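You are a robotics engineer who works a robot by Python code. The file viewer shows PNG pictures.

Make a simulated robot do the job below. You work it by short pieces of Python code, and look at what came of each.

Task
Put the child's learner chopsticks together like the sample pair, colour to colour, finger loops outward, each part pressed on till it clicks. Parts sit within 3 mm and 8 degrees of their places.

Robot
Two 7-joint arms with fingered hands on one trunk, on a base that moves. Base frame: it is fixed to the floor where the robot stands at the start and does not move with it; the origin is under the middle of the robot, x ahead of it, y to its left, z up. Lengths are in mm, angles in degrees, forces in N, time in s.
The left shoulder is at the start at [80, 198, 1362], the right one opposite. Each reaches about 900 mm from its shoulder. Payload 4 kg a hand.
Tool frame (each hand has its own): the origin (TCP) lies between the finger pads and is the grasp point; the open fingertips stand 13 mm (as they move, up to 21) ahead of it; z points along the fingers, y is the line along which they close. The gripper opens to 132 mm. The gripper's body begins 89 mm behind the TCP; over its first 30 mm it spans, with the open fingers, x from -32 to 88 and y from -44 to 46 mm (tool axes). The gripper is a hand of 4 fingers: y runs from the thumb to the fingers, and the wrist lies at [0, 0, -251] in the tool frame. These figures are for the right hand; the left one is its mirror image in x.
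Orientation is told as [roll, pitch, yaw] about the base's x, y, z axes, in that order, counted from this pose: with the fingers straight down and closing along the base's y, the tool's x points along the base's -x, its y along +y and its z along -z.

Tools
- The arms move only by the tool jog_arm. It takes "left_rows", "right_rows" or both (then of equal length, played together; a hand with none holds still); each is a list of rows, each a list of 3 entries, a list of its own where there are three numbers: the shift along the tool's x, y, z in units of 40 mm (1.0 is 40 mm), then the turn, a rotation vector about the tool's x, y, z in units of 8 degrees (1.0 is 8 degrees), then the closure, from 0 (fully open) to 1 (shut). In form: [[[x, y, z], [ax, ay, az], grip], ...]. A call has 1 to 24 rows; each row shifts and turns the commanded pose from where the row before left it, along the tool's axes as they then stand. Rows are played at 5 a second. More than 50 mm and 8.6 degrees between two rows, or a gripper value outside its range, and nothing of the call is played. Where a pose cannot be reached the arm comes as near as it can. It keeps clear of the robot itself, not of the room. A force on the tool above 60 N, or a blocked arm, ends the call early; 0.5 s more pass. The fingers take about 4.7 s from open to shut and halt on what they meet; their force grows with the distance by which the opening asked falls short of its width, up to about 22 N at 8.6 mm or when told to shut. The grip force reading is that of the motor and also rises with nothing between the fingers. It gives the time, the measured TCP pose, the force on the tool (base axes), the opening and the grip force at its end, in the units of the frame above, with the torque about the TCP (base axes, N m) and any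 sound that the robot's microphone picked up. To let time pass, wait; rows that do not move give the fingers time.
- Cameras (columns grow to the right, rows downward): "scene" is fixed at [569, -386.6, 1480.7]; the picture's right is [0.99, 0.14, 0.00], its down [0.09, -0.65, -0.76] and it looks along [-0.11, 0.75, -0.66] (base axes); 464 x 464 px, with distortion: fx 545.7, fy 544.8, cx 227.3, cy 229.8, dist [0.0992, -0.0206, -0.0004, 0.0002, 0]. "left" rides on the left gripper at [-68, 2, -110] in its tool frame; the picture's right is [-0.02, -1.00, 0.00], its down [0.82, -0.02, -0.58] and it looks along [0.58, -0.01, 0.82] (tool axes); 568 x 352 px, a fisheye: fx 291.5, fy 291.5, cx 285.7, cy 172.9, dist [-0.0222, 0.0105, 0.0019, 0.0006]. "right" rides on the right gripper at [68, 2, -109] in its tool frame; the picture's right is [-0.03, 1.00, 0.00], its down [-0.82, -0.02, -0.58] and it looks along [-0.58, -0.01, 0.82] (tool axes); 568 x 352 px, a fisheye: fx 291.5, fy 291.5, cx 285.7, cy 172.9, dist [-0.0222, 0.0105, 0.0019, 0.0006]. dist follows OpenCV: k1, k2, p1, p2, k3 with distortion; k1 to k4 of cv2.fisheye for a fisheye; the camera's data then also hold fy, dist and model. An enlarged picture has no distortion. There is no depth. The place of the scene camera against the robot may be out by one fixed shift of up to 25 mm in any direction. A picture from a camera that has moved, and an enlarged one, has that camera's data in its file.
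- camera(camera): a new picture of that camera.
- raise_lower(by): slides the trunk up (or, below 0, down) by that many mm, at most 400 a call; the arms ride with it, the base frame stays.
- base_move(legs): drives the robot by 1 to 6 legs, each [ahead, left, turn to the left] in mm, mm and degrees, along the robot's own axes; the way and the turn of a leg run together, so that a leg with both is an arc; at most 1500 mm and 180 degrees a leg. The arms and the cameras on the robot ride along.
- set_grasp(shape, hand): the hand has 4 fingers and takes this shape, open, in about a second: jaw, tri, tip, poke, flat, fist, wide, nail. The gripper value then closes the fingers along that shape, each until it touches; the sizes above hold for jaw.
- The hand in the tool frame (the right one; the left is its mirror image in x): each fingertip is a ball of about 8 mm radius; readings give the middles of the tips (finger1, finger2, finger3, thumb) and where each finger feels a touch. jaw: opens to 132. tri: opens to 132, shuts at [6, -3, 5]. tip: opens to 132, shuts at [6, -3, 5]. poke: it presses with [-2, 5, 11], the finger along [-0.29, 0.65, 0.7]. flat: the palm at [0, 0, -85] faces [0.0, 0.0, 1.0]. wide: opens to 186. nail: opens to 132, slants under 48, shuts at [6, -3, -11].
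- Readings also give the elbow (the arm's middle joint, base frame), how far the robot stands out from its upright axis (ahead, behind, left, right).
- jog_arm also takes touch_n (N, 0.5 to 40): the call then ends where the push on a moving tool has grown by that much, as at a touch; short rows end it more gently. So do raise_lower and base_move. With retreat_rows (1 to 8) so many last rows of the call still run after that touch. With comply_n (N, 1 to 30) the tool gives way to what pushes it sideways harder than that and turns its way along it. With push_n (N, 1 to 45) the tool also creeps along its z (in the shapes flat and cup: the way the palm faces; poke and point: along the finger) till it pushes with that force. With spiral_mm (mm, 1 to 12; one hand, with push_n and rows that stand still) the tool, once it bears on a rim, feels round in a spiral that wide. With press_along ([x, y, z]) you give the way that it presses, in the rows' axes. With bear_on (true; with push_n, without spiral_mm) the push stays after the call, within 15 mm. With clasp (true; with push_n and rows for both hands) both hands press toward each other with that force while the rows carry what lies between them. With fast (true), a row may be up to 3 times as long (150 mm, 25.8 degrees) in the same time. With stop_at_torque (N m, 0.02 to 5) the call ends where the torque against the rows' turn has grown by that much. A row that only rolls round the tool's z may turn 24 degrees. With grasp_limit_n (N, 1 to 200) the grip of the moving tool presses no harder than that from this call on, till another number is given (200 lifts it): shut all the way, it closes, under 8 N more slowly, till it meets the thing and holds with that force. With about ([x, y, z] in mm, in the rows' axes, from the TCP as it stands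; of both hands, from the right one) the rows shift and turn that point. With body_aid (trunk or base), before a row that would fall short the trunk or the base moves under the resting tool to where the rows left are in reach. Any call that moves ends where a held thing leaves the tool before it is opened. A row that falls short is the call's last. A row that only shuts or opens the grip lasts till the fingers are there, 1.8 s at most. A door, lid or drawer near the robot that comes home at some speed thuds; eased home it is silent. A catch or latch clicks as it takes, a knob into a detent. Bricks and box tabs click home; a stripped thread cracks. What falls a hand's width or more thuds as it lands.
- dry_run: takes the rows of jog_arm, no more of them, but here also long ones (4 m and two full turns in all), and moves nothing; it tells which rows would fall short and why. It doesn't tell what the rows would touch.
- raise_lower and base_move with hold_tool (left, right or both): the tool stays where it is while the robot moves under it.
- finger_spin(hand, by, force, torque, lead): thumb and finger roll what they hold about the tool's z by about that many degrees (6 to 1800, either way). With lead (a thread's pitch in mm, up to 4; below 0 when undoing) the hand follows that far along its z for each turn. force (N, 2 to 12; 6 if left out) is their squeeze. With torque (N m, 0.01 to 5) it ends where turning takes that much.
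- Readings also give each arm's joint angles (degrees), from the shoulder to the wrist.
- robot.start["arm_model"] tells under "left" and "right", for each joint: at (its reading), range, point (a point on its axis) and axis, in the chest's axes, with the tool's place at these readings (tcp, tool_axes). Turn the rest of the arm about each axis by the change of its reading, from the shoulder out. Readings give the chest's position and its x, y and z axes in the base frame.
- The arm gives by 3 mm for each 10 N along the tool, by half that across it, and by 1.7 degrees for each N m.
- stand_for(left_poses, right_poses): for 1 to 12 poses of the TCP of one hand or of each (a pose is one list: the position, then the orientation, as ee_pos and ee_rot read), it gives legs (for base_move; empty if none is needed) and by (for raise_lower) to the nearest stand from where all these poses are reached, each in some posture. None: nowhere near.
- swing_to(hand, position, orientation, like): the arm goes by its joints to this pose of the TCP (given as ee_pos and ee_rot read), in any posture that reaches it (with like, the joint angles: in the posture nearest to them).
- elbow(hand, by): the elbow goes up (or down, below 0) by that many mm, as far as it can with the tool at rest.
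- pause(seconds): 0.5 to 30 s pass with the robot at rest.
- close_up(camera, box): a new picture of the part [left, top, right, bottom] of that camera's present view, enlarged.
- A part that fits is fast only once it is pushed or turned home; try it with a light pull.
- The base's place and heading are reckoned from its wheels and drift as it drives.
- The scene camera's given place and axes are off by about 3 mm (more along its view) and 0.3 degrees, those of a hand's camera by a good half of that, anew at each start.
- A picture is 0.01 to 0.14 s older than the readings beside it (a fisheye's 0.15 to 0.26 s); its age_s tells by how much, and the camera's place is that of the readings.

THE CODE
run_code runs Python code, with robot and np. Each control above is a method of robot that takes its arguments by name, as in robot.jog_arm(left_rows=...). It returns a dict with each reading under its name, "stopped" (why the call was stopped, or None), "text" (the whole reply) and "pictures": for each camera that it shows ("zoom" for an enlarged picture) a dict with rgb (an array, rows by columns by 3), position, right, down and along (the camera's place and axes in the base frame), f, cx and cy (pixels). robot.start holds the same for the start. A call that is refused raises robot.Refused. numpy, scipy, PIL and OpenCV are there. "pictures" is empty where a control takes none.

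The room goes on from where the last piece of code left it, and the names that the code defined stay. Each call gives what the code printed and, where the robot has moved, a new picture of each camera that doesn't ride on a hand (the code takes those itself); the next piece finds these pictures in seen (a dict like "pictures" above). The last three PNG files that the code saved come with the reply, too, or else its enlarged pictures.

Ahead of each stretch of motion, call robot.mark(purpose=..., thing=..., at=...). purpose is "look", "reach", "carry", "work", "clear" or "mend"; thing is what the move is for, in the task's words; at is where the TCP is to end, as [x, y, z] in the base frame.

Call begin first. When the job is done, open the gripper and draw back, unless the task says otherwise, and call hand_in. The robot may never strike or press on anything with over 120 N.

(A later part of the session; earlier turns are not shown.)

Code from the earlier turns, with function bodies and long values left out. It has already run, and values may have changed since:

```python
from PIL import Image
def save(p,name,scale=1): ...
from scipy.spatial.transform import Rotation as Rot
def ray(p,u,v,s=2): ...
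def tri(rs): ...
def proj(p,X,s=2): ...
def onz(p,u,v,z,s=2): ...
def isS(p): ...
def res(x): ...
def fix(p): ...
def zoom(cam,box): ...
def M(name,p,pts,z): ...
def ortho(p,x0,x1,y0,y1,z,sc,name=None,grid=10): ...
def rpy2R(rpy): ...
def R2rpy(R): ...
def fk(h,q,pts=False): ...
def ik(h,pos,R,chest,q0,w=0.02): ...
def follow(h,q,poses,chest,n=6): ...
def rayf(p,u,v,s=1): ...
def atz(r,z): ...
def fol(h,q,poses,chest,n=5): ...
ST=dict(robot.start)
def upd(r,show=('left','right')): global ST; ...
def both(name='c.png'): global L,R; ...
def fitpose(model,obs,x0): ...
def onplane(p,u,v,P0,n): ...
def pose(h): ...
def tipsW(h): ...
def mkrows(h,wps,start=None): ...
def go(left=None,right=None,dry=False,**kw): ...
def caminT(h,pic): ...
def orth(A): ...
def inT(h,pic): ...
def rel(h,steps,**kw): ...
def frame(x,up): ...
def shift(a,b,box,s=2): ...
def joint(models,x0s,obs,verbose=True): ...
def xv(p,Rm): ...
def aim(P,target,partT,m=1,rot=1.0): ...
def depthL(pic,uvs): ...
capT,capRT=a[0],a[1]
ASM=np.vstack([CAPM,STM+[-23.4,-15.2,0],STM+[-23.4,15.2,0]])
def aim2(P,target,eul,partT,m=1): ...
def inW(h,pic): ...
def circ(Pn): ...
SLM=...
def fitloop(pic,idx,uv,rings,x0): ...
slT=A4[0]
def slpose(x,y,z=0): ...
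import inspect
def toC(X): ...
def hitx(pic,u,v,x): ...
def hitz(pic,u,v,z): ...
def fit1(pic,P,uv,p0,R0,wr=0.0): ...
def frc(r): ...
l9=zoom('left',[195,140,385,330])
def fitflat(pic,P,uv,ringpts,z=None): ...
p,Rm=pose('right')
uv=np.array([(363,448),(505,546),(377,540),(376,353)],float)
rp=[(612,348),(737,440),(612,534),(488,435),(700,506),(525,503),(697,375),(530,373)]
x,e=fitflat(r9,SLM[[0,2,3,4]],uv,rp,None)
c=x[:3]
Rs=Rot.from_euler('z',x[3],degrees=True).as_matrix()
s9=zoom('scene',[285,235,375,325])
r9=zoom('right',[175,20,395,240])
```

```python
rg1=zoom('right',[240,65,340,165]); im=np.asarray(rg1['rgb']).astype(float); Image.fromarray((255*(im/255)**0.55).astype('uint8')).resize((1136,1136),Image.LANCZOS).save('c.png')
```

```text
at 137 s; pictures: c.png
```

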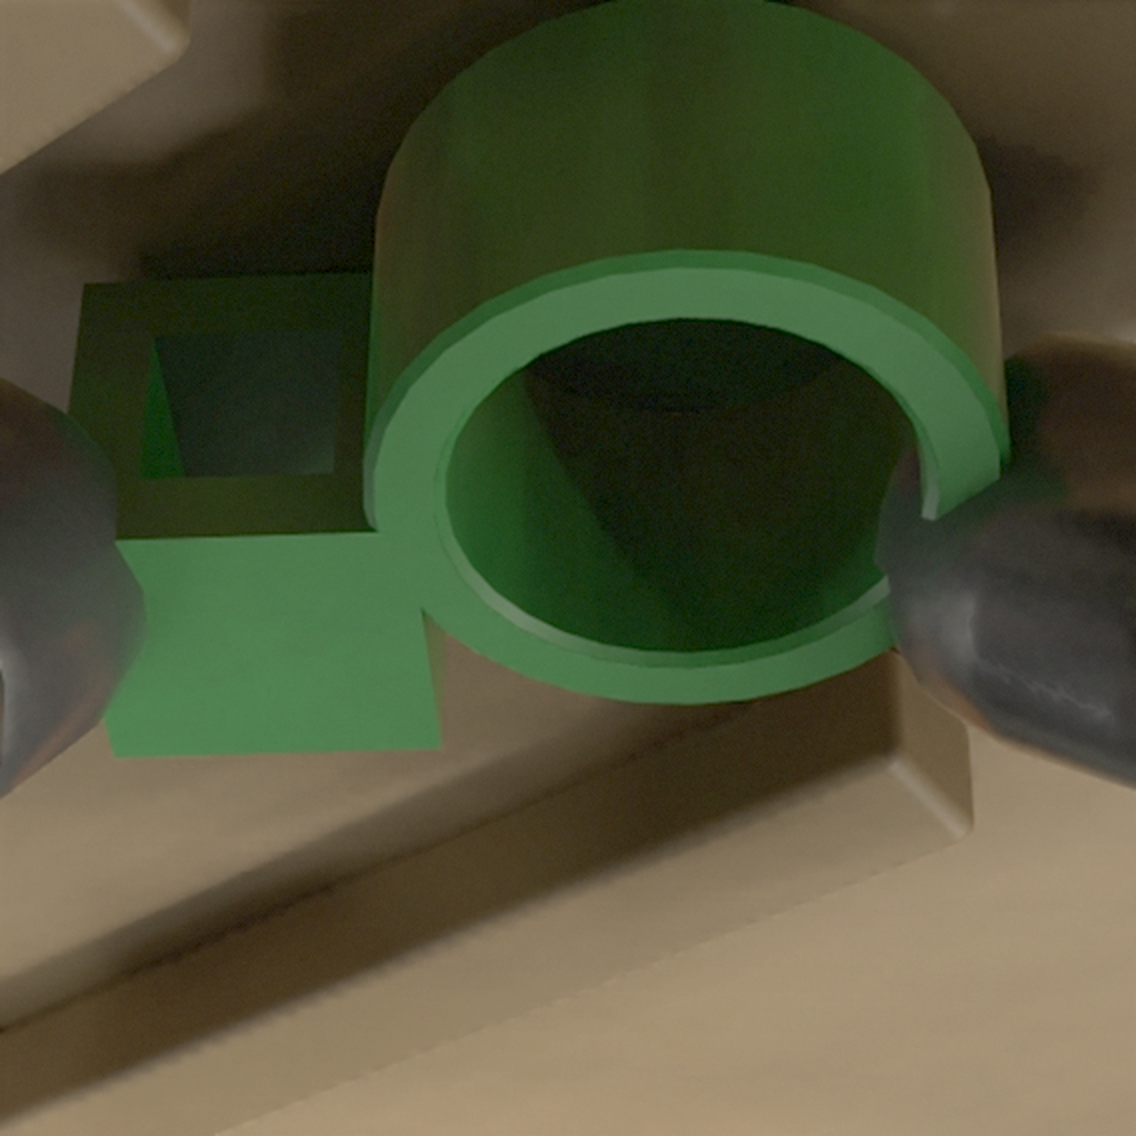

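```python
p,Rm=pose('right')
gidx=[2,3,4,8,9,10,11]; guv=[(442,748),(114,757),(84,284),(140,479),(333,473),(341,331),(155,336)]
gring=[(np.array([8.1,-17.4]),11.55,6.95,[(690,268),(376,500),(690,703),(999,465),(460,345),(900,325),(500,661),(860,660)])]
Sp,SR=fitloop(rg1,gidx,guv,gring,np.r_[662,257,821,0,0,np.radians(140)])
print('inT',Rm.T@(Sp-p))
pt=inT('right',rg1)
gT,gRT=fitloop(pt,gidx,guv,gring,np.r_[Rm.T@(Sp-p),Rot.from_matrix(Rm.T@SR).as_rotvec()])
print(gT,gRT, Rot.from_matrix(Rm@gRT).as_euler('xyz',degrees=True))
print('tips in sleeve',(np.array(ST['right_fingertips'])-gT)@gRT)
# green stick in left tool
lt=inT('left',l9)
gs_idx=[18,19,20,21,25,26,0,1,2,3]
gs_uv=[(414,540),(321,538),(414,505),(320,503),(393,945),(368,945),(288,341),(433,344),(430,113),(268,109)]
Ap,AR,e=fit1(lt,ASM[gs_idx],gs_uv,capT,capRT,2); print(e,Ap,Rot.from_matrix(capRT.T@AR).as_euler('xyz',degrees=True))
os_idx=[30,31,32,33,37,38,4,5,7]
os_uv=[(685,545),(594,545),(688,509),(595,509),(599,946),(573,946),(594,349),(738,352),(612,120)]
Bp,BR,e=fit1(lt,ASM[os_idx],os_uv,capT,capRT,2); print(e,Bp,Rot.from_matrix(capRT.T@BR).as_euler('xyz',degrees=True))
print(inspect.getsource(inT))
```

```text
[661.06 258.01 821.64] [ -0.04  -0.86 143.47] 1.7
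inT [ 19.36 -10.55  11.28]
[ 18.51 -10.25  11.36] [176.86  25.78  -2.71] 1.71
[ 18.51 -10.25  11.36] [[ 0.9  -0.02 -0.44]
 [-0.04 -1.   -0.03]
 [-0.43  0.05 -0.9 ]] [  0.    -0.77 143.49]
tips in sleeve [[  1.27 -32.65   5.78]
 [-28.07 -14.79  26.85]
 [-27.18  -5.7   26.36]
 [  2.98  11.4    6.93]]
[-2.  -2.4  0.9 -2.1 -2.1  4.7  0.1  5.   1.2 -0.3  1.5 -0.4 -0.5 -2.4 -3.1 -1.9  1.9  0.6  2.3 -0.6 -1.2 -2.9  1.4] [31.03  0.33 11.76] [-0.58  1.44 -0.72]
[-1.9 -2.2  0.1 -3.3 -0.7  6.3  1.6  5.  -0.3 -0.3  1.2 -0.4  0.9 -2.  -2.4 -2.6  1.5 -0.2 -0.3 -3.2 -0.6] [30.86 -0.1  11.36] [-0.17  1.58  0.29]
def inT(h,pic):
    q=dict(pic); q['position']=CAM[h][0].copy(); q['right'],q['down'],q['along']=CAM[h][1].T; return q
at 137 s; pictures: none, as the robot has not moved
```

```python
pl0=np.array([665.4,315.4,857.5]); Rl0=rpy2R([-0.2,3.1,74.9])
for pr_ in ([651.3,170.7,865.4],[672.7,239.5,865.5],[674.2,252.5,864.4]):
    S_=np.array(pr_)+rpy2R([0.6,-22.9,77.1])@slT; print('orange sleeve in stick frame',BR.T@(Rl0.T@(S_-pl0)-Bp))
pl,Rl=pose('left'); p,Rm=pose('right')
TL=np.array([688,345,858.])
RA=Rl@AR; PA=TL+Rl@Ap
RRg=RA@gRT.T
def gpose(x,y=-15.2,z=0): return PA+RA@[x,y,z]-RRg@gT
print(R2rpy(RRg),gpose(162),gpose(40))
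```

```text
orange sleeve in stick frame [125.08  14.01   2.59]
orange sleeve in stick frame [53.06 16.06  1.98]
orange sleeve in stick frame [40.15 14.    0.73]
[ -1.22 -26.29  71.33] [612.   178.22 865.1 ] [647.17 295.04 866.04]
at 137 s; pictures: none, as the robot has not moved
```

```python
tR=gpose(163,-15.7,0.7)
wr=[(p+[0,0,8],None,1.0,1),(p+[-2,-3,30],None,None,2),(tR,RRg,None,14)]
TLc=TL+[0.4,-0.8,2.6]
wl=[(None,None,1.0,8),(pl+[3,-6,0],None,None,1),(TLc-RA@[42,0,0],None,None,8),(TLc-RA@[6,0,0],None,None,3),(TLc,None,None,1),(None,None,None,3)]
def traj(h,w):
    p,Rm=pose(h); out=[]
    for s,a,g in mkrows(h,w):
        p=p+Rm@np.array(s)*40; Rm=Rm@Rot.from_rotvec(np.array(a)*8,degrees=True).as_matrix(); out.append((p,Rm))
    return out
tl=traj('left',wl); tr=traj('right',wr); tr+= [tr[-1]]*(len(tl)-len(tr))
pts=np.array(list(ST['right_fingertips'])+[gT,gT+gRT@[8,-17,0]])
st=np.array([Ap+AR@[x,y,0] for x in np.linspace(0,142.6,40) for y in (-15.2,16)])
for k,((a,A),(b,B)) in enumerate(zip(tl,tr)):
    d=np.linalg.norm((a+st@A.T)[:,None]-(b+pts@B.T)[None],axis=2).min(0); print(k,d.round(0),round(np.linalg.norm(a+A@[0,0,-251]-b-B@[0,0,-251])))
go(left=wl,right=wr,dry=True)
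```

```text
0 [112. 138. 137. 110. 113. 104.] 191
1 [110. 138. 138. 110. 111. 102.] 190
2 [110. 140. 139. 110. 111. 101.] 191
3 [105. 139. 140. 115. 113. 101.] 210
4 [102. 138. 140. 121. 117. 101.] 230
5 [100. 137. 141. 127. 121. 103.] 251
6 [100. 136. 141. 133. 125. 107.] 273
7 [101. 135. 141. 139. 130. 111.] 294
8 [ 97. 127. 135. 139. 128. 110.] 310
9 [ 84. 110. 118. 128. 117. 100.] 320
10 [ 74.  92. 101. 117. 105.  91.] 329
11 [ 68.  76.  85. 107.  95.  84.] 337
12 [65. 63. 70. 96. 86. 80.] 343
13 [66. 53. 58. 87. 78. 78.] 348
14 [65. 49. 51. 79. 72. 76.] 351
15 [67. 45. 48. 72. 68. 73.] 352
16 [72. 45. 43. 66. 62. 72.] 351
17 [61. 37. 34. 54. 50. 61.] 339
18 [52. 31. 27. 42. 38. 49.] 327
19 [43. 30. 25. 31. 26. 38.] 315
20 [40. 30. 25. 25. 20. 33.] 309
21 [40. 30. 25. 25. 20. 33.] 309
22 [40. 30. 25. 25. 20. 33.] 309
23 [40. 30. 25. 25. 20. 33.] 309
every row is in reach
left fingertips at the last pose, as now bent (base frame): [[686.0, 363.0, 860.0], [658.0, 333.0, 857.0], [709.0, 319.0, 857.0], [697.0, 361.0, 861.0]]
right fingertips at the last pose, as now bent (base frame): [[586.0, 170.0, 855.0], [611.0, 193.0, 875.0], [621.0, 190.0, 875.0], [627.0, 156.0, 855.0]]
at 137 s; pictures: scene
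```

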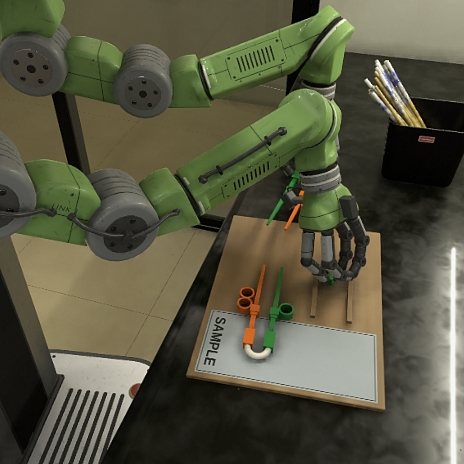

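```python
robot.mark(purpose='carry',thing='green finger loop to the tip of the green chopstick',at=[float(a) for a in tR])
r=go(left=wl,right=wr)
l9=zoom('left',[235,255,345,345]); save(l9,'b.png',2)
r9=zoom('right',[165,50,385,270]); save(r9,'c.png',2)
```

```text
t 142.9 stopped None
left [687.2, 344.3, 861.0] [-0.2, 3.2, 74.9] F [0.2, -0.7, 0.1] T [0.02, -0.01, 0.01] open 23.2 gf 21.7 q [-8.8, 12.7, 52.0, 42.3, 131.9, 136.5, -56.9]
right [610.2, 176.4, 867.1] [-1.0, -26.3, 71.2] F [-0.1, 1.0, 0.6] T [0.02, 0.0, -0.01] open 27.8 gf 21.8 q [-4.7, -8.2, 41.5, 86.2, 154.8, 133.9, -16.2]
{'left_mean force': [-0.35, -0.05, -0.39], 'left_touch': [None, [18.0, 21.7, 4.8], [18.2, -22.3, 4.4], None], 'right_mean force': [-0.14, -0.01, -0.19], 'right_touch': [[20.1, 17.8, 4.5], None, None, [18.2, -17.1, 3.9]], "left joints allow a turn about the tool's z of": [120.0, -250.0], "right joints allow a turn about the tool's z of": [190.0, -160.0]}
at 143 s; pictures: scene, b.png, c.png
```

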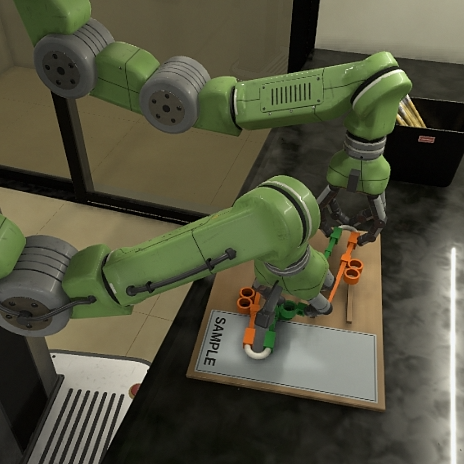

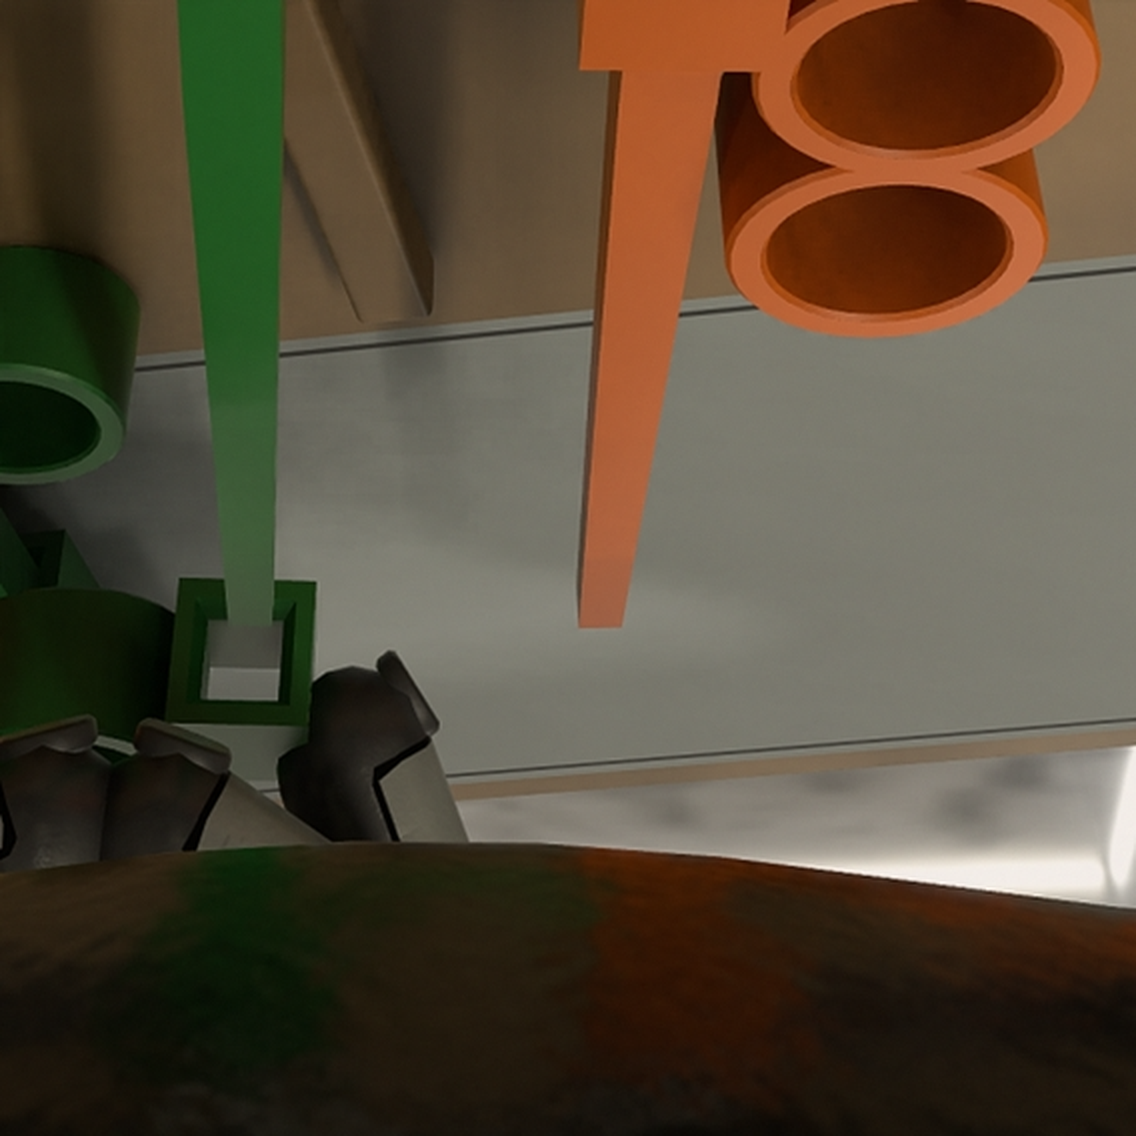

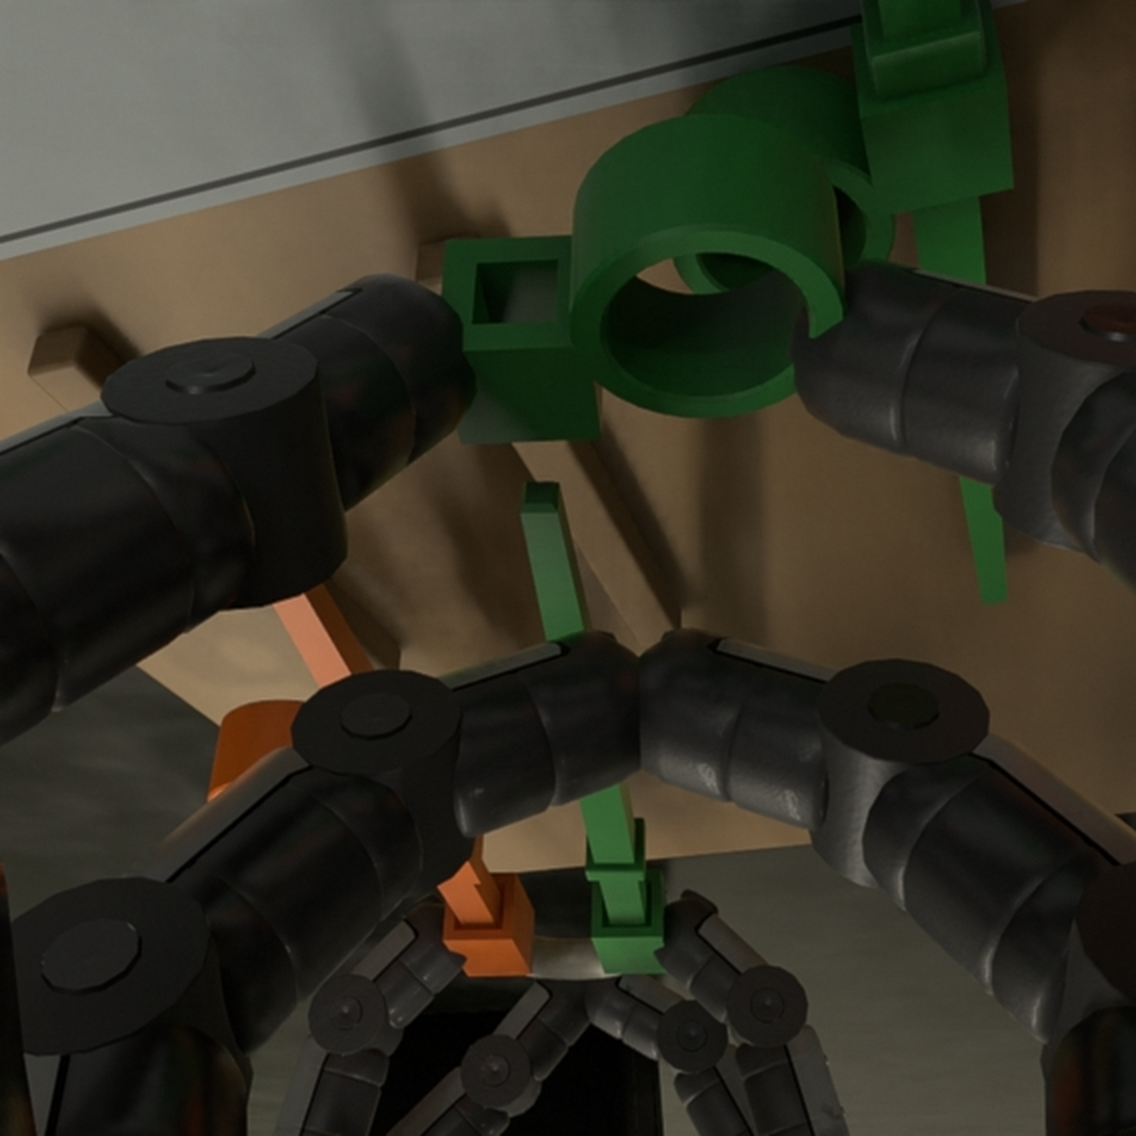

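```python
pl,Rl=pose('left'); p,Rm=pose('right'); RA=Rl@AR; PA=pl+Rl@Ap
S=p+Rm@gT; SRw=Rm@gRT
print('kin: sleeve in stick frame',RA.T@(S-PA),Rot.from_matrix(RA.T@SRw).as_euler('xyz',degrees=True))
E=S+SRw@[-6.7,0,6.95]
def anchored(pic,uvE,uvT):
    o,d=ray(pic,*uvE); off=E-(o+d*((E-o)@d)); o2,d2=ray(pic,*uvT); return o2+off,d2
X,res=tri([anchored(l9,(237,722.5),(250.5,625)),anchored(r9,(529,440.5),(541,507.5))])
print('tip centre rel. sleeve centre',RA.T@(X-S)-[0,0,2],res)
```

```text
kin: sleeve in stick frame [163.33 -16.19  -1.42] [-0.1   0.12 -0.13]
tip centre rel. sleeve centre [-21.69   1.14   2.51] [0.25, 0.25]
at 143 s; pictures: none, as the robot has not moved
```

```python
Rc=RA
robot.mark(purpose='work',thing='green finger loop onto the green chopstick',at=[float(a) for a in p+RA@[-124,1.1,2.5]])
r=go(right=rel('right',[(RA@[-8,1.1,2.5],None,1.0,2),(RA@[-13,0,0],None,1.0,4),(RA@[-84,0,0],None,1.0,15),([0,0,0],None,1.0,3)]),touch_n=3); frc(r)
l9=zoom('left',[195,140,385,330]); save(l9,'b.png',2)
r9=zoom('right',[165,50,385,270]); save(r9,'c.png',2)
```

```text
t 148.5 stopped None
left [687.1, 344.5, 860.9] [-0.3, 3.2, 74.8] F [0.4, 0.4, -1.2] T [0.05, 0.0, 0.0] open 23.2 gf 21.9 q [-8.8, 12.6, 52.1, 42.4, 131.8, 136.5, -56.9]
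right [641.3, 276.9, 869.7] [-1.1, -26.3, 71.2] F [-0.3, -0.4, -0.5] T [-0.02, -0.01, -0.03] open 27.3 gf 22.0 q [-17.8, 3.8, 35.3, 78.7, 157.2, 124.0, 0.3]
{'left_mean force': [0.04, 0.15, -0.78], 'left_touch': [None, [18.3, 21.8, 4.4], [18.7, -21.5, 5.9], None], 'right_mean force': [-0.1, 0.04, 0.05], 'right_touch': [[20.5, 17.1, 3.6], None, None, [17.3, -18.6, 4.1]], "right joints allow a turn about the tool's z of": [170.0, -170.0]}
left F in cap [-0.2  0.  -0.8]
right F in cap [-0.  -0.1  0. ]
at 149 s; pictures: scene, b.png, c.png
```

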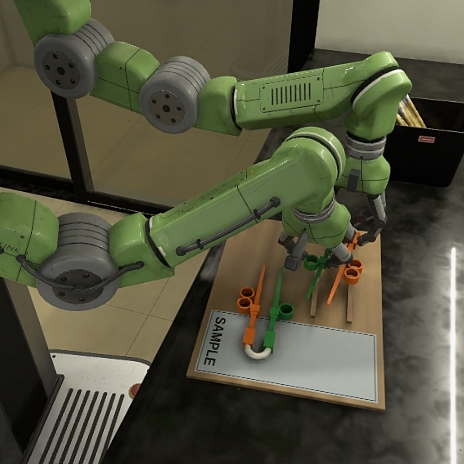

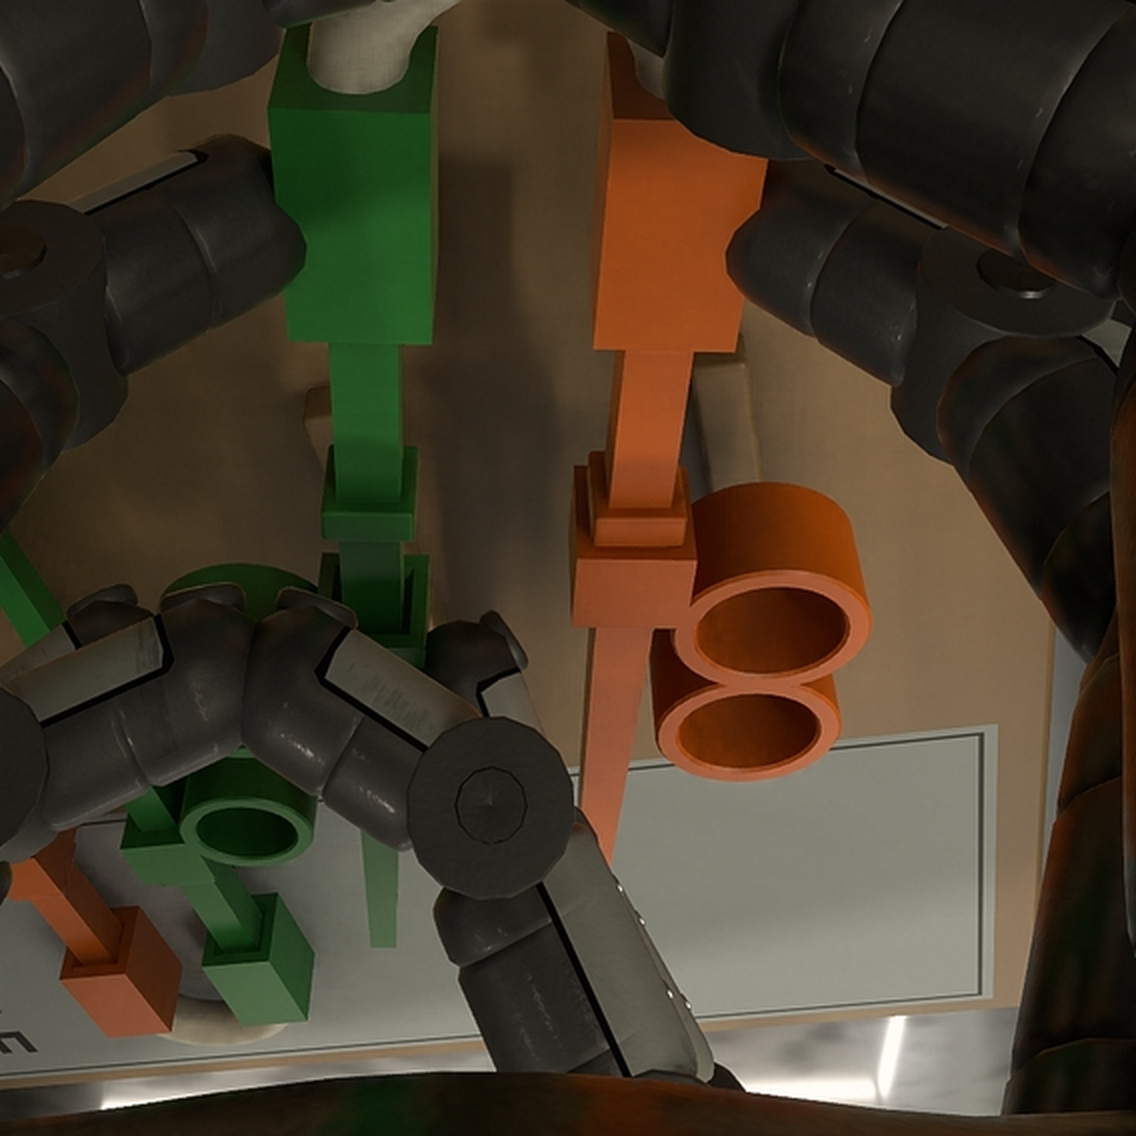

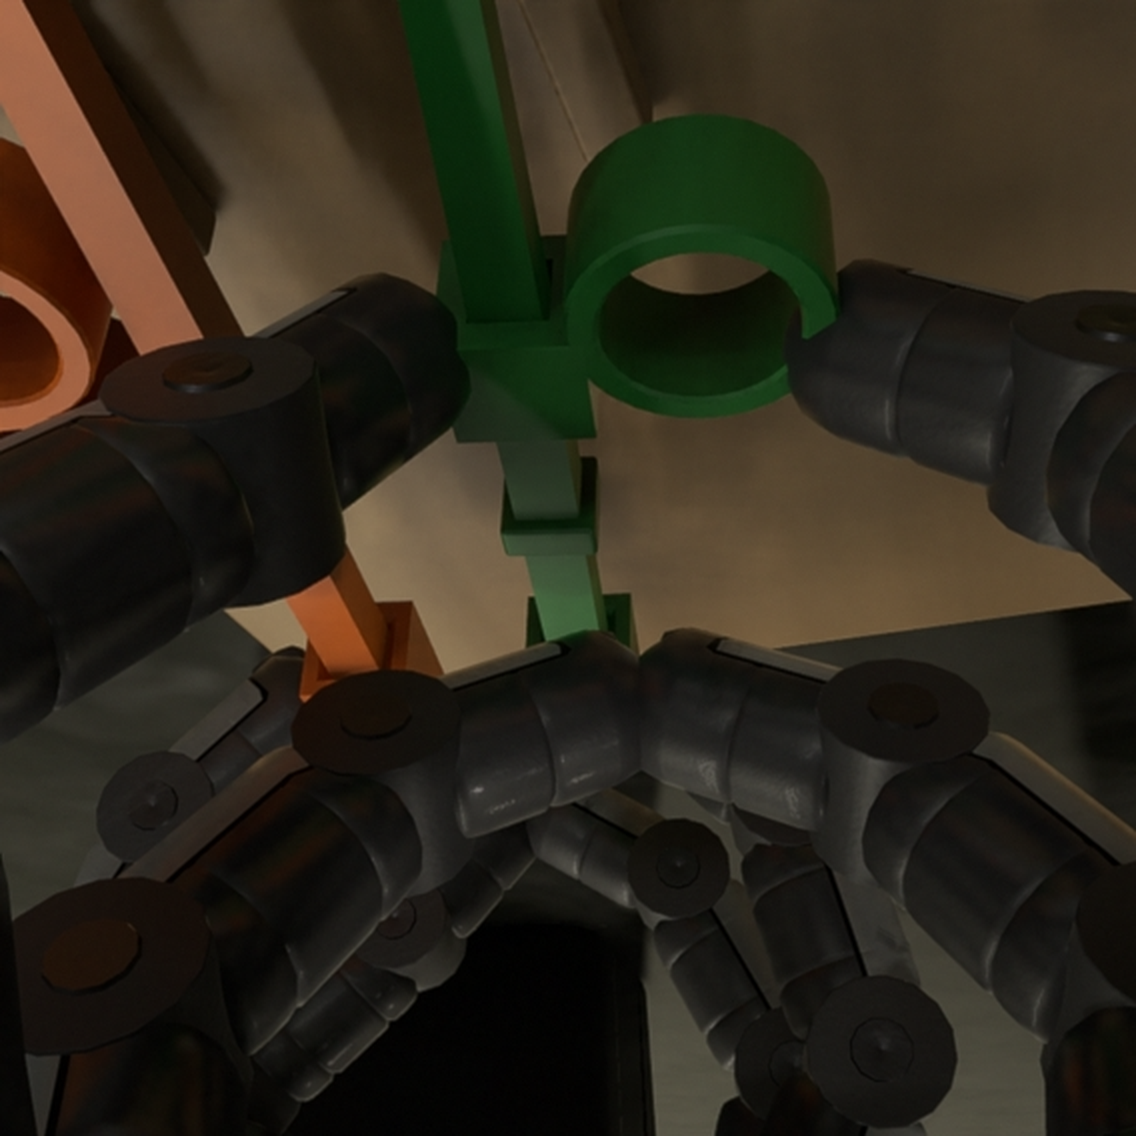

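```python
r=go(right=rel('right',[(RA@[-27,0.8,0],None,1.0,16),([0,0,0],None,1.0,3)]),touch_n=12); frc(r)
l9=zoom('left',[195,140,385,330]); save(l9,'b.png',2)
r9=zoom('right',[165,50,385,270]); save(r9,'c.png',2)
```

```text
t 152.8 stopped None
left [689.2, 348.9, 861.0] [-0.4, 2.9, 74.6] F [2.7, 8.2, -2.4] T [0.1, -0.04, -0.08] open 23.2 gf 21.8 q [-8.7, 12.7, 52.1, 42.3, 131.6, 136.3, -57.1]
right [649.6, 299.6, 868.9] [-1.1, -25.9, 71.0] F [-2.4, -8.6, 0.6] T [-0.09, 0.06, -0.11] open 27.0 gf 21.6 q [-20.4, 7.2, 33.6, 76.0, 157.5, 121.5, 3.8]
{'left_mean force': [3.04, 8.14, -1.48], 'left_touch': [[-15.3, 2.6, 4.4], [19.2, 21.6, 5.0], [18.3, -22.0, 4.8], None], 'right_mean force': [-2.99, -8.22, 0.67], 'right_touch': [[20.1, 17.3, 3.6], None, None, [19.1, -17.1, 4.4]], "right joints allow a turn about the tool's z of": [170.0, -180.0], 'heard': 'snap'}
left F in cap [-8.7  0.6 -1.5]
right F in cap [ 8.7 -0.5  0.7]
at 153 s; pictures: scene, b.png, c.png
```

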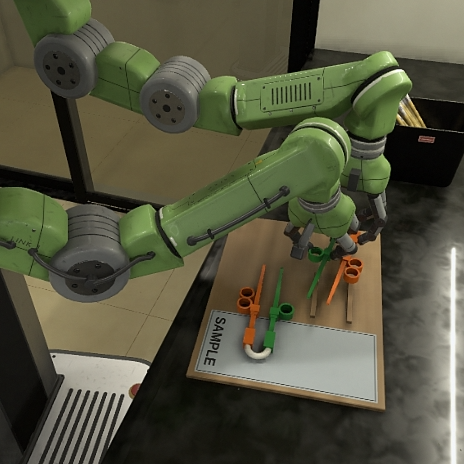

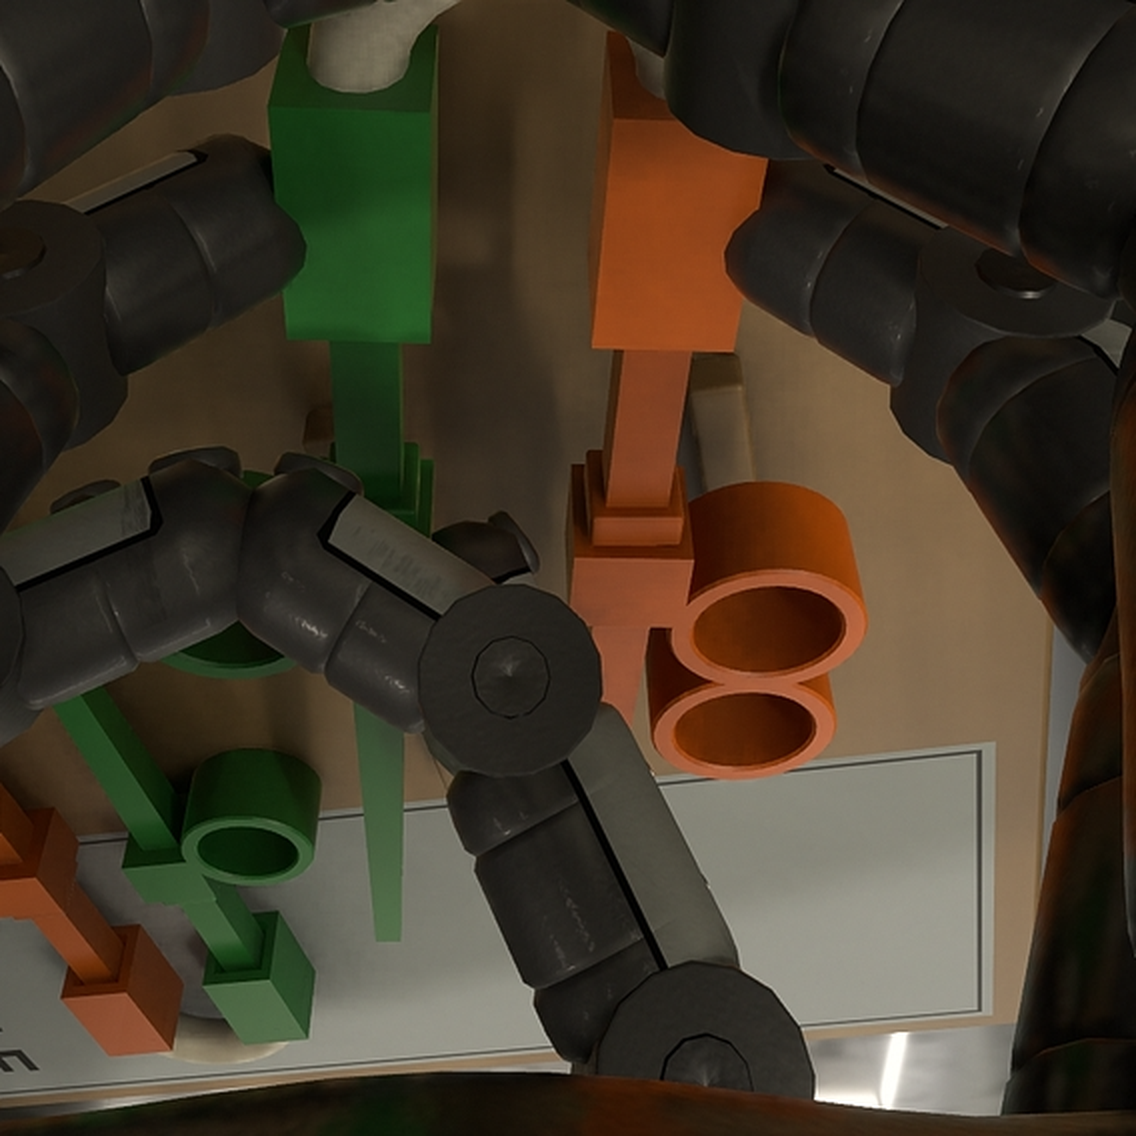

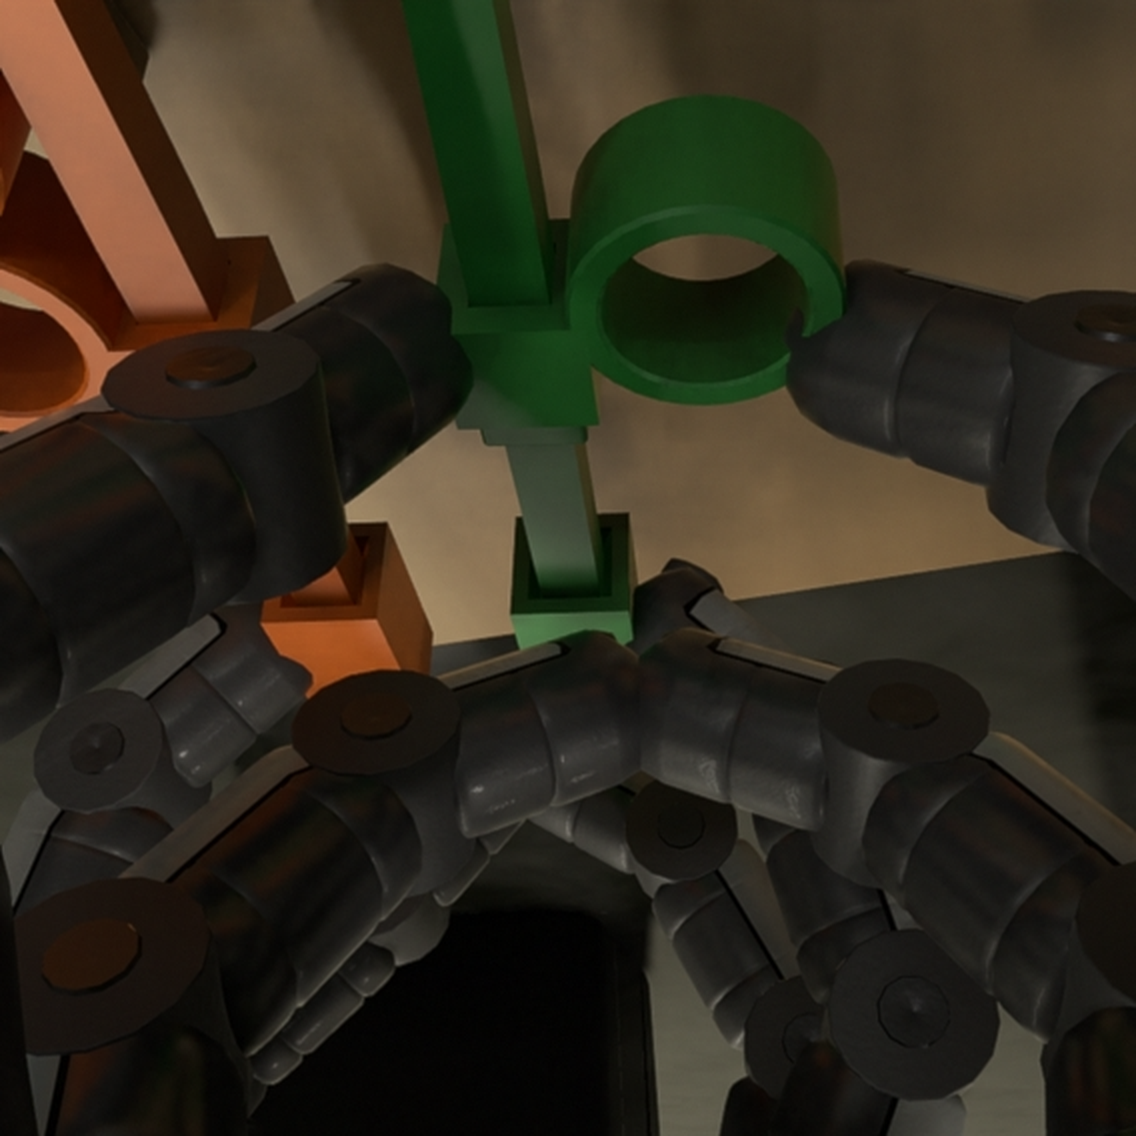

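```python
p,Rm=pose('right')
robot.mark(purpose='work',thing='green finger loop (light pull to check)',at=[float(a) for a in p+RA@[8,0,0]])
r=go(right=rel('right',[(RA@[11.2,0,0.3],None,1.0,4),([0,0,0],None,1.0,3)])); frc(r)
l9=zoom('left',[195,140,385,330]); save(l9,'b.png',2)
r9=zoom('right',[165,50,385,270]); save(r9,'c.png',2); print(ST['right_fingertips'])
```

```text
t 154.7 stopped None
left [688.5, 344.4, 861.3] [-0.2, 3.1, 74.7] F [-0.8, -0.3, -1.0] T [0.0, 0.01, 0.0] open 23.3 gf 21.9 q [-8.9, 12.6, 52.1, 42.4, 131.8, 136.5, -56.9]
right [647.2, 289.4, 870.5] [-1.0, -26.3, 71.2] F [-0.2, -0.7, 0.0] T [0.0, -0.03, 0.0] open 27.0 gf 22.1 q [-19.3, 5.9, 34.2, 77.1, 157.7, 122.3, 2.3]
{'left_mean force': [-0.55, -0.4, -0.5], 'left_touch': [[-16.0, 2.2, 5.0], [17.6, 22.6, 5.5], [18.0, -21.6, 4.9], None], 'right_mean force': [0.76, 0.62, 0.34], 'right_touch': [[19.3, 16.8, 3.9], None, None, [19.0, -17.8, 4.4]], "right joints allow a turn about the tool's z of": [170.0, -170.0], 'heard': 'pop'}
left F in cap [ 0.5 -0.4 -0.5]
right F in cap [-0.8  0.5  0.3]
[[18.3, 22.0, 3.8], [-18.1, 4.8, -1.3], [-17.3, -4.3, -0.8], [18.1, -21.7, 4.1]]
at 155 s; pictures: scene, b.png, c.png
```

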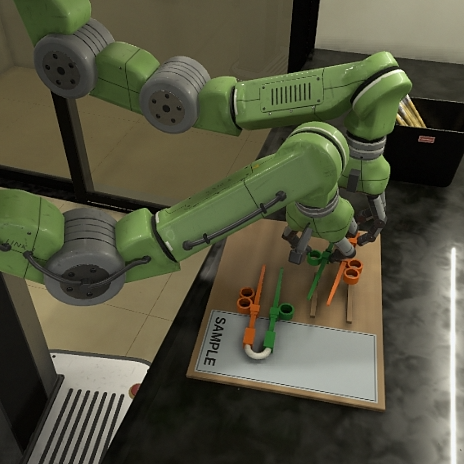

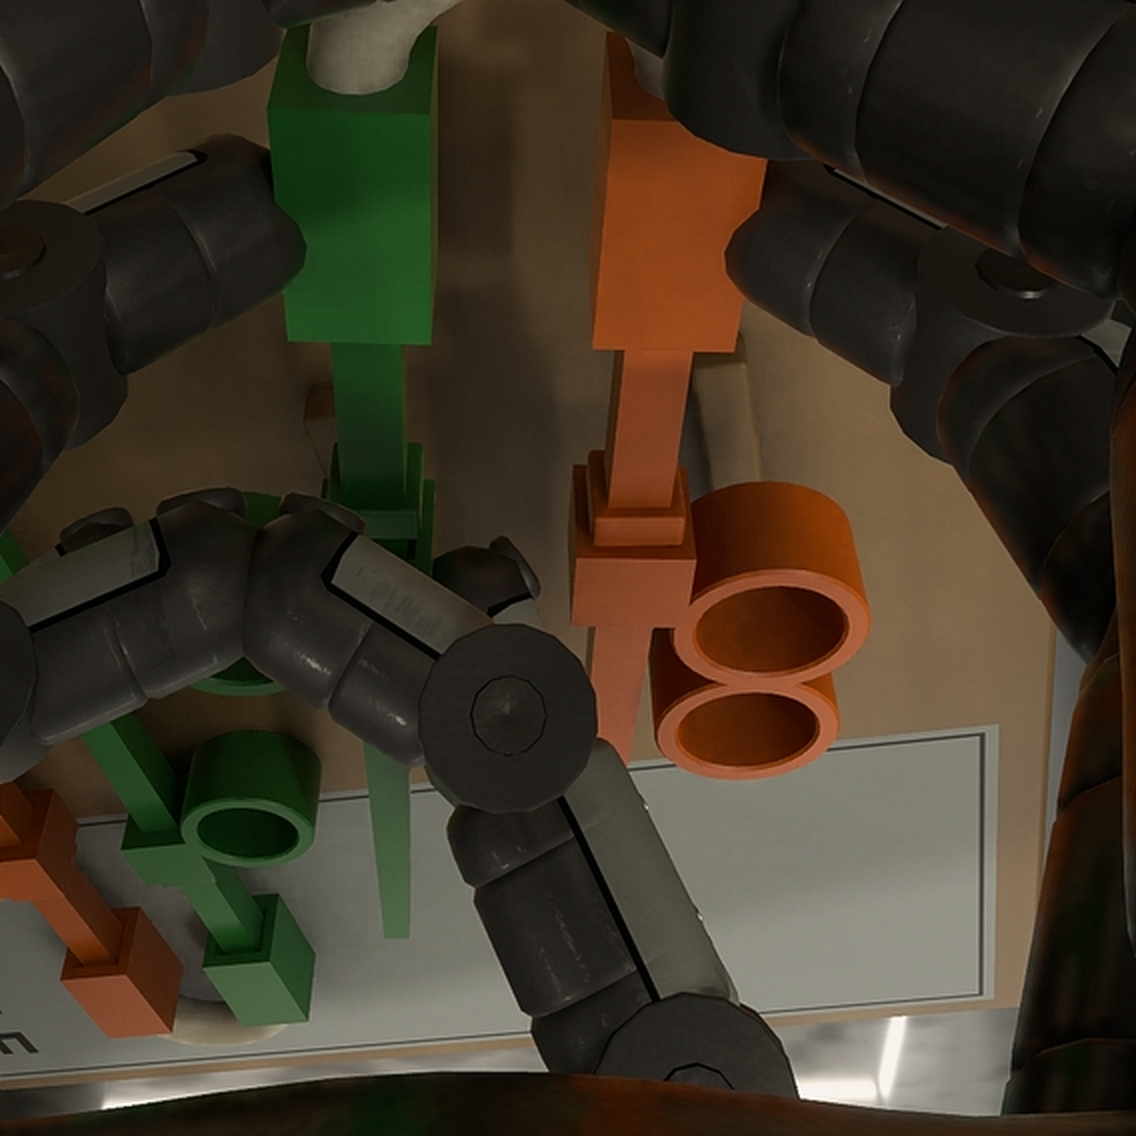

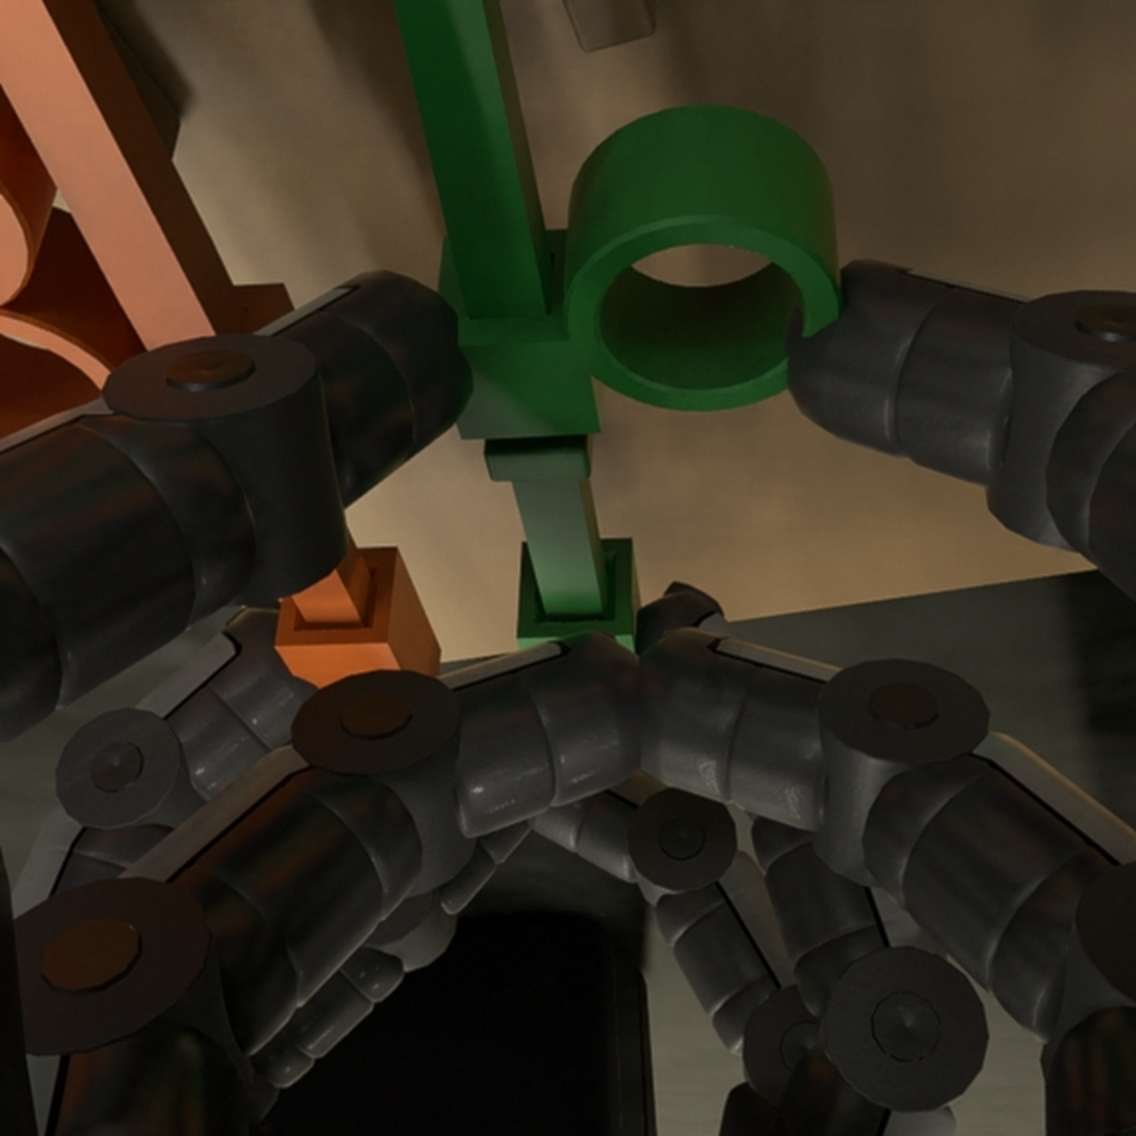

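```python
p,Rm=pose('right')
robot.mark(purpose='mend',thing='green finger loop (draw clear and press home again)',at=[float(a) for a in p+RA@[-5,0,0]])
r=go(right=rel('right',[(RA@[20,-0.6,0.5],None,1.0,4),([0,0,0],None,1.0,2)])); frc(r)
r10=zoom('right',[165,50,385,270]); save(r10,'a.png',2)
r=go(right=rel('right',[(RA@[-16,0,0],None,1.0,4),(RA@[-19,0,0],None,1.0,12),([0,0,0],None,1.0,4)]),touch_n=15); frc(r)
l9=zoom('left',[195,140,385,330]); save(l9,'b.png',2)
r9=zoom('right',[165,50,385,270]); save(r9,'c.png',2)
```

```text
t 156.4 stopped None
left [688.5, 344.4, 861.3] [-0.1, 3.2, 74.7] F [0.1, -1.7, -1.0] T [0.04, -0.03, -0.07] open 22.7 gf 21.6 q [-8.8, 12.6, 52.1, 42.4, 131.8, 136.5, -57.0]
right [640.4, 272.2, 870.2] [-1.0, -26.3, 71.2] F [0.4, -0.5, -0.2] T [0.0, -0.02, 0.02] open 27.0 gf 21.9 q [-17.3, 3.2, 35.7, 79.2, 157.0, 124.7, -0.4]
{'left_mean force': [-0.52, -0.07, -0.16], 'left_touch': [[-15.8, 2.8, 4.6], [17.4, 21.6, 4.9], [17.9, -21.9, 5.2], None], 'right_mean force': [0.59, -0.05, 0.1], 'right_touch': [[20.6, 17.5, 3.8], None, None, [19.3, -17.0, 4.2]], "right joints allow a turn about the tool's z of": [170.0, -170.0]}
left F in cap [ 0.2 -0.5 -0.2]
right F in cap [-0.1  0.6  0.1]
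t 160.6 stopped None
left [688.4, 349.2, 859.3] [-0.3, 2.7, 74.6] F [5.2, 11.3, -1.1] T [0.11, -0.03, -0.19] open 22.6 gf 22.0 q [-8.6, 12.6, 52.2, 42.3, 131.5, 136.3, -57.3]
right [650.7, 302.2, 870.0] [-1.1, -25.9, 70.8] F [-4.8, -11.1, 0.5] T [-0.16, 0.04, -0.08] open 27.0 gf 22.0 q [-20.7, 7.5, 33.6, 75.8, 157.2, 121.7, 4.1]
{'left_mean force': [3.97, 10.95, -1.03], 'left_touch': [[-15.7, 2.9, 6.4], [18.9, 21.9, 4.4], [18.8, -21.6, 5.3], None], 'right_mean force': [-4.01, -10.95, 0.69], 'right_touch': [[20.6, 17.0, 3.9], None, None, [19.2, -16.7, 4.3]], "right joints allow a turn about the tool's z of": [170.0, -180.0], 'heard': 'snap'}
left F in cap [-11.6   0.7  -1.1]
right F in cap [11.6 -0.7  0.7]
at 161 s; pictures: scene, a.png, b.png, c.png
```

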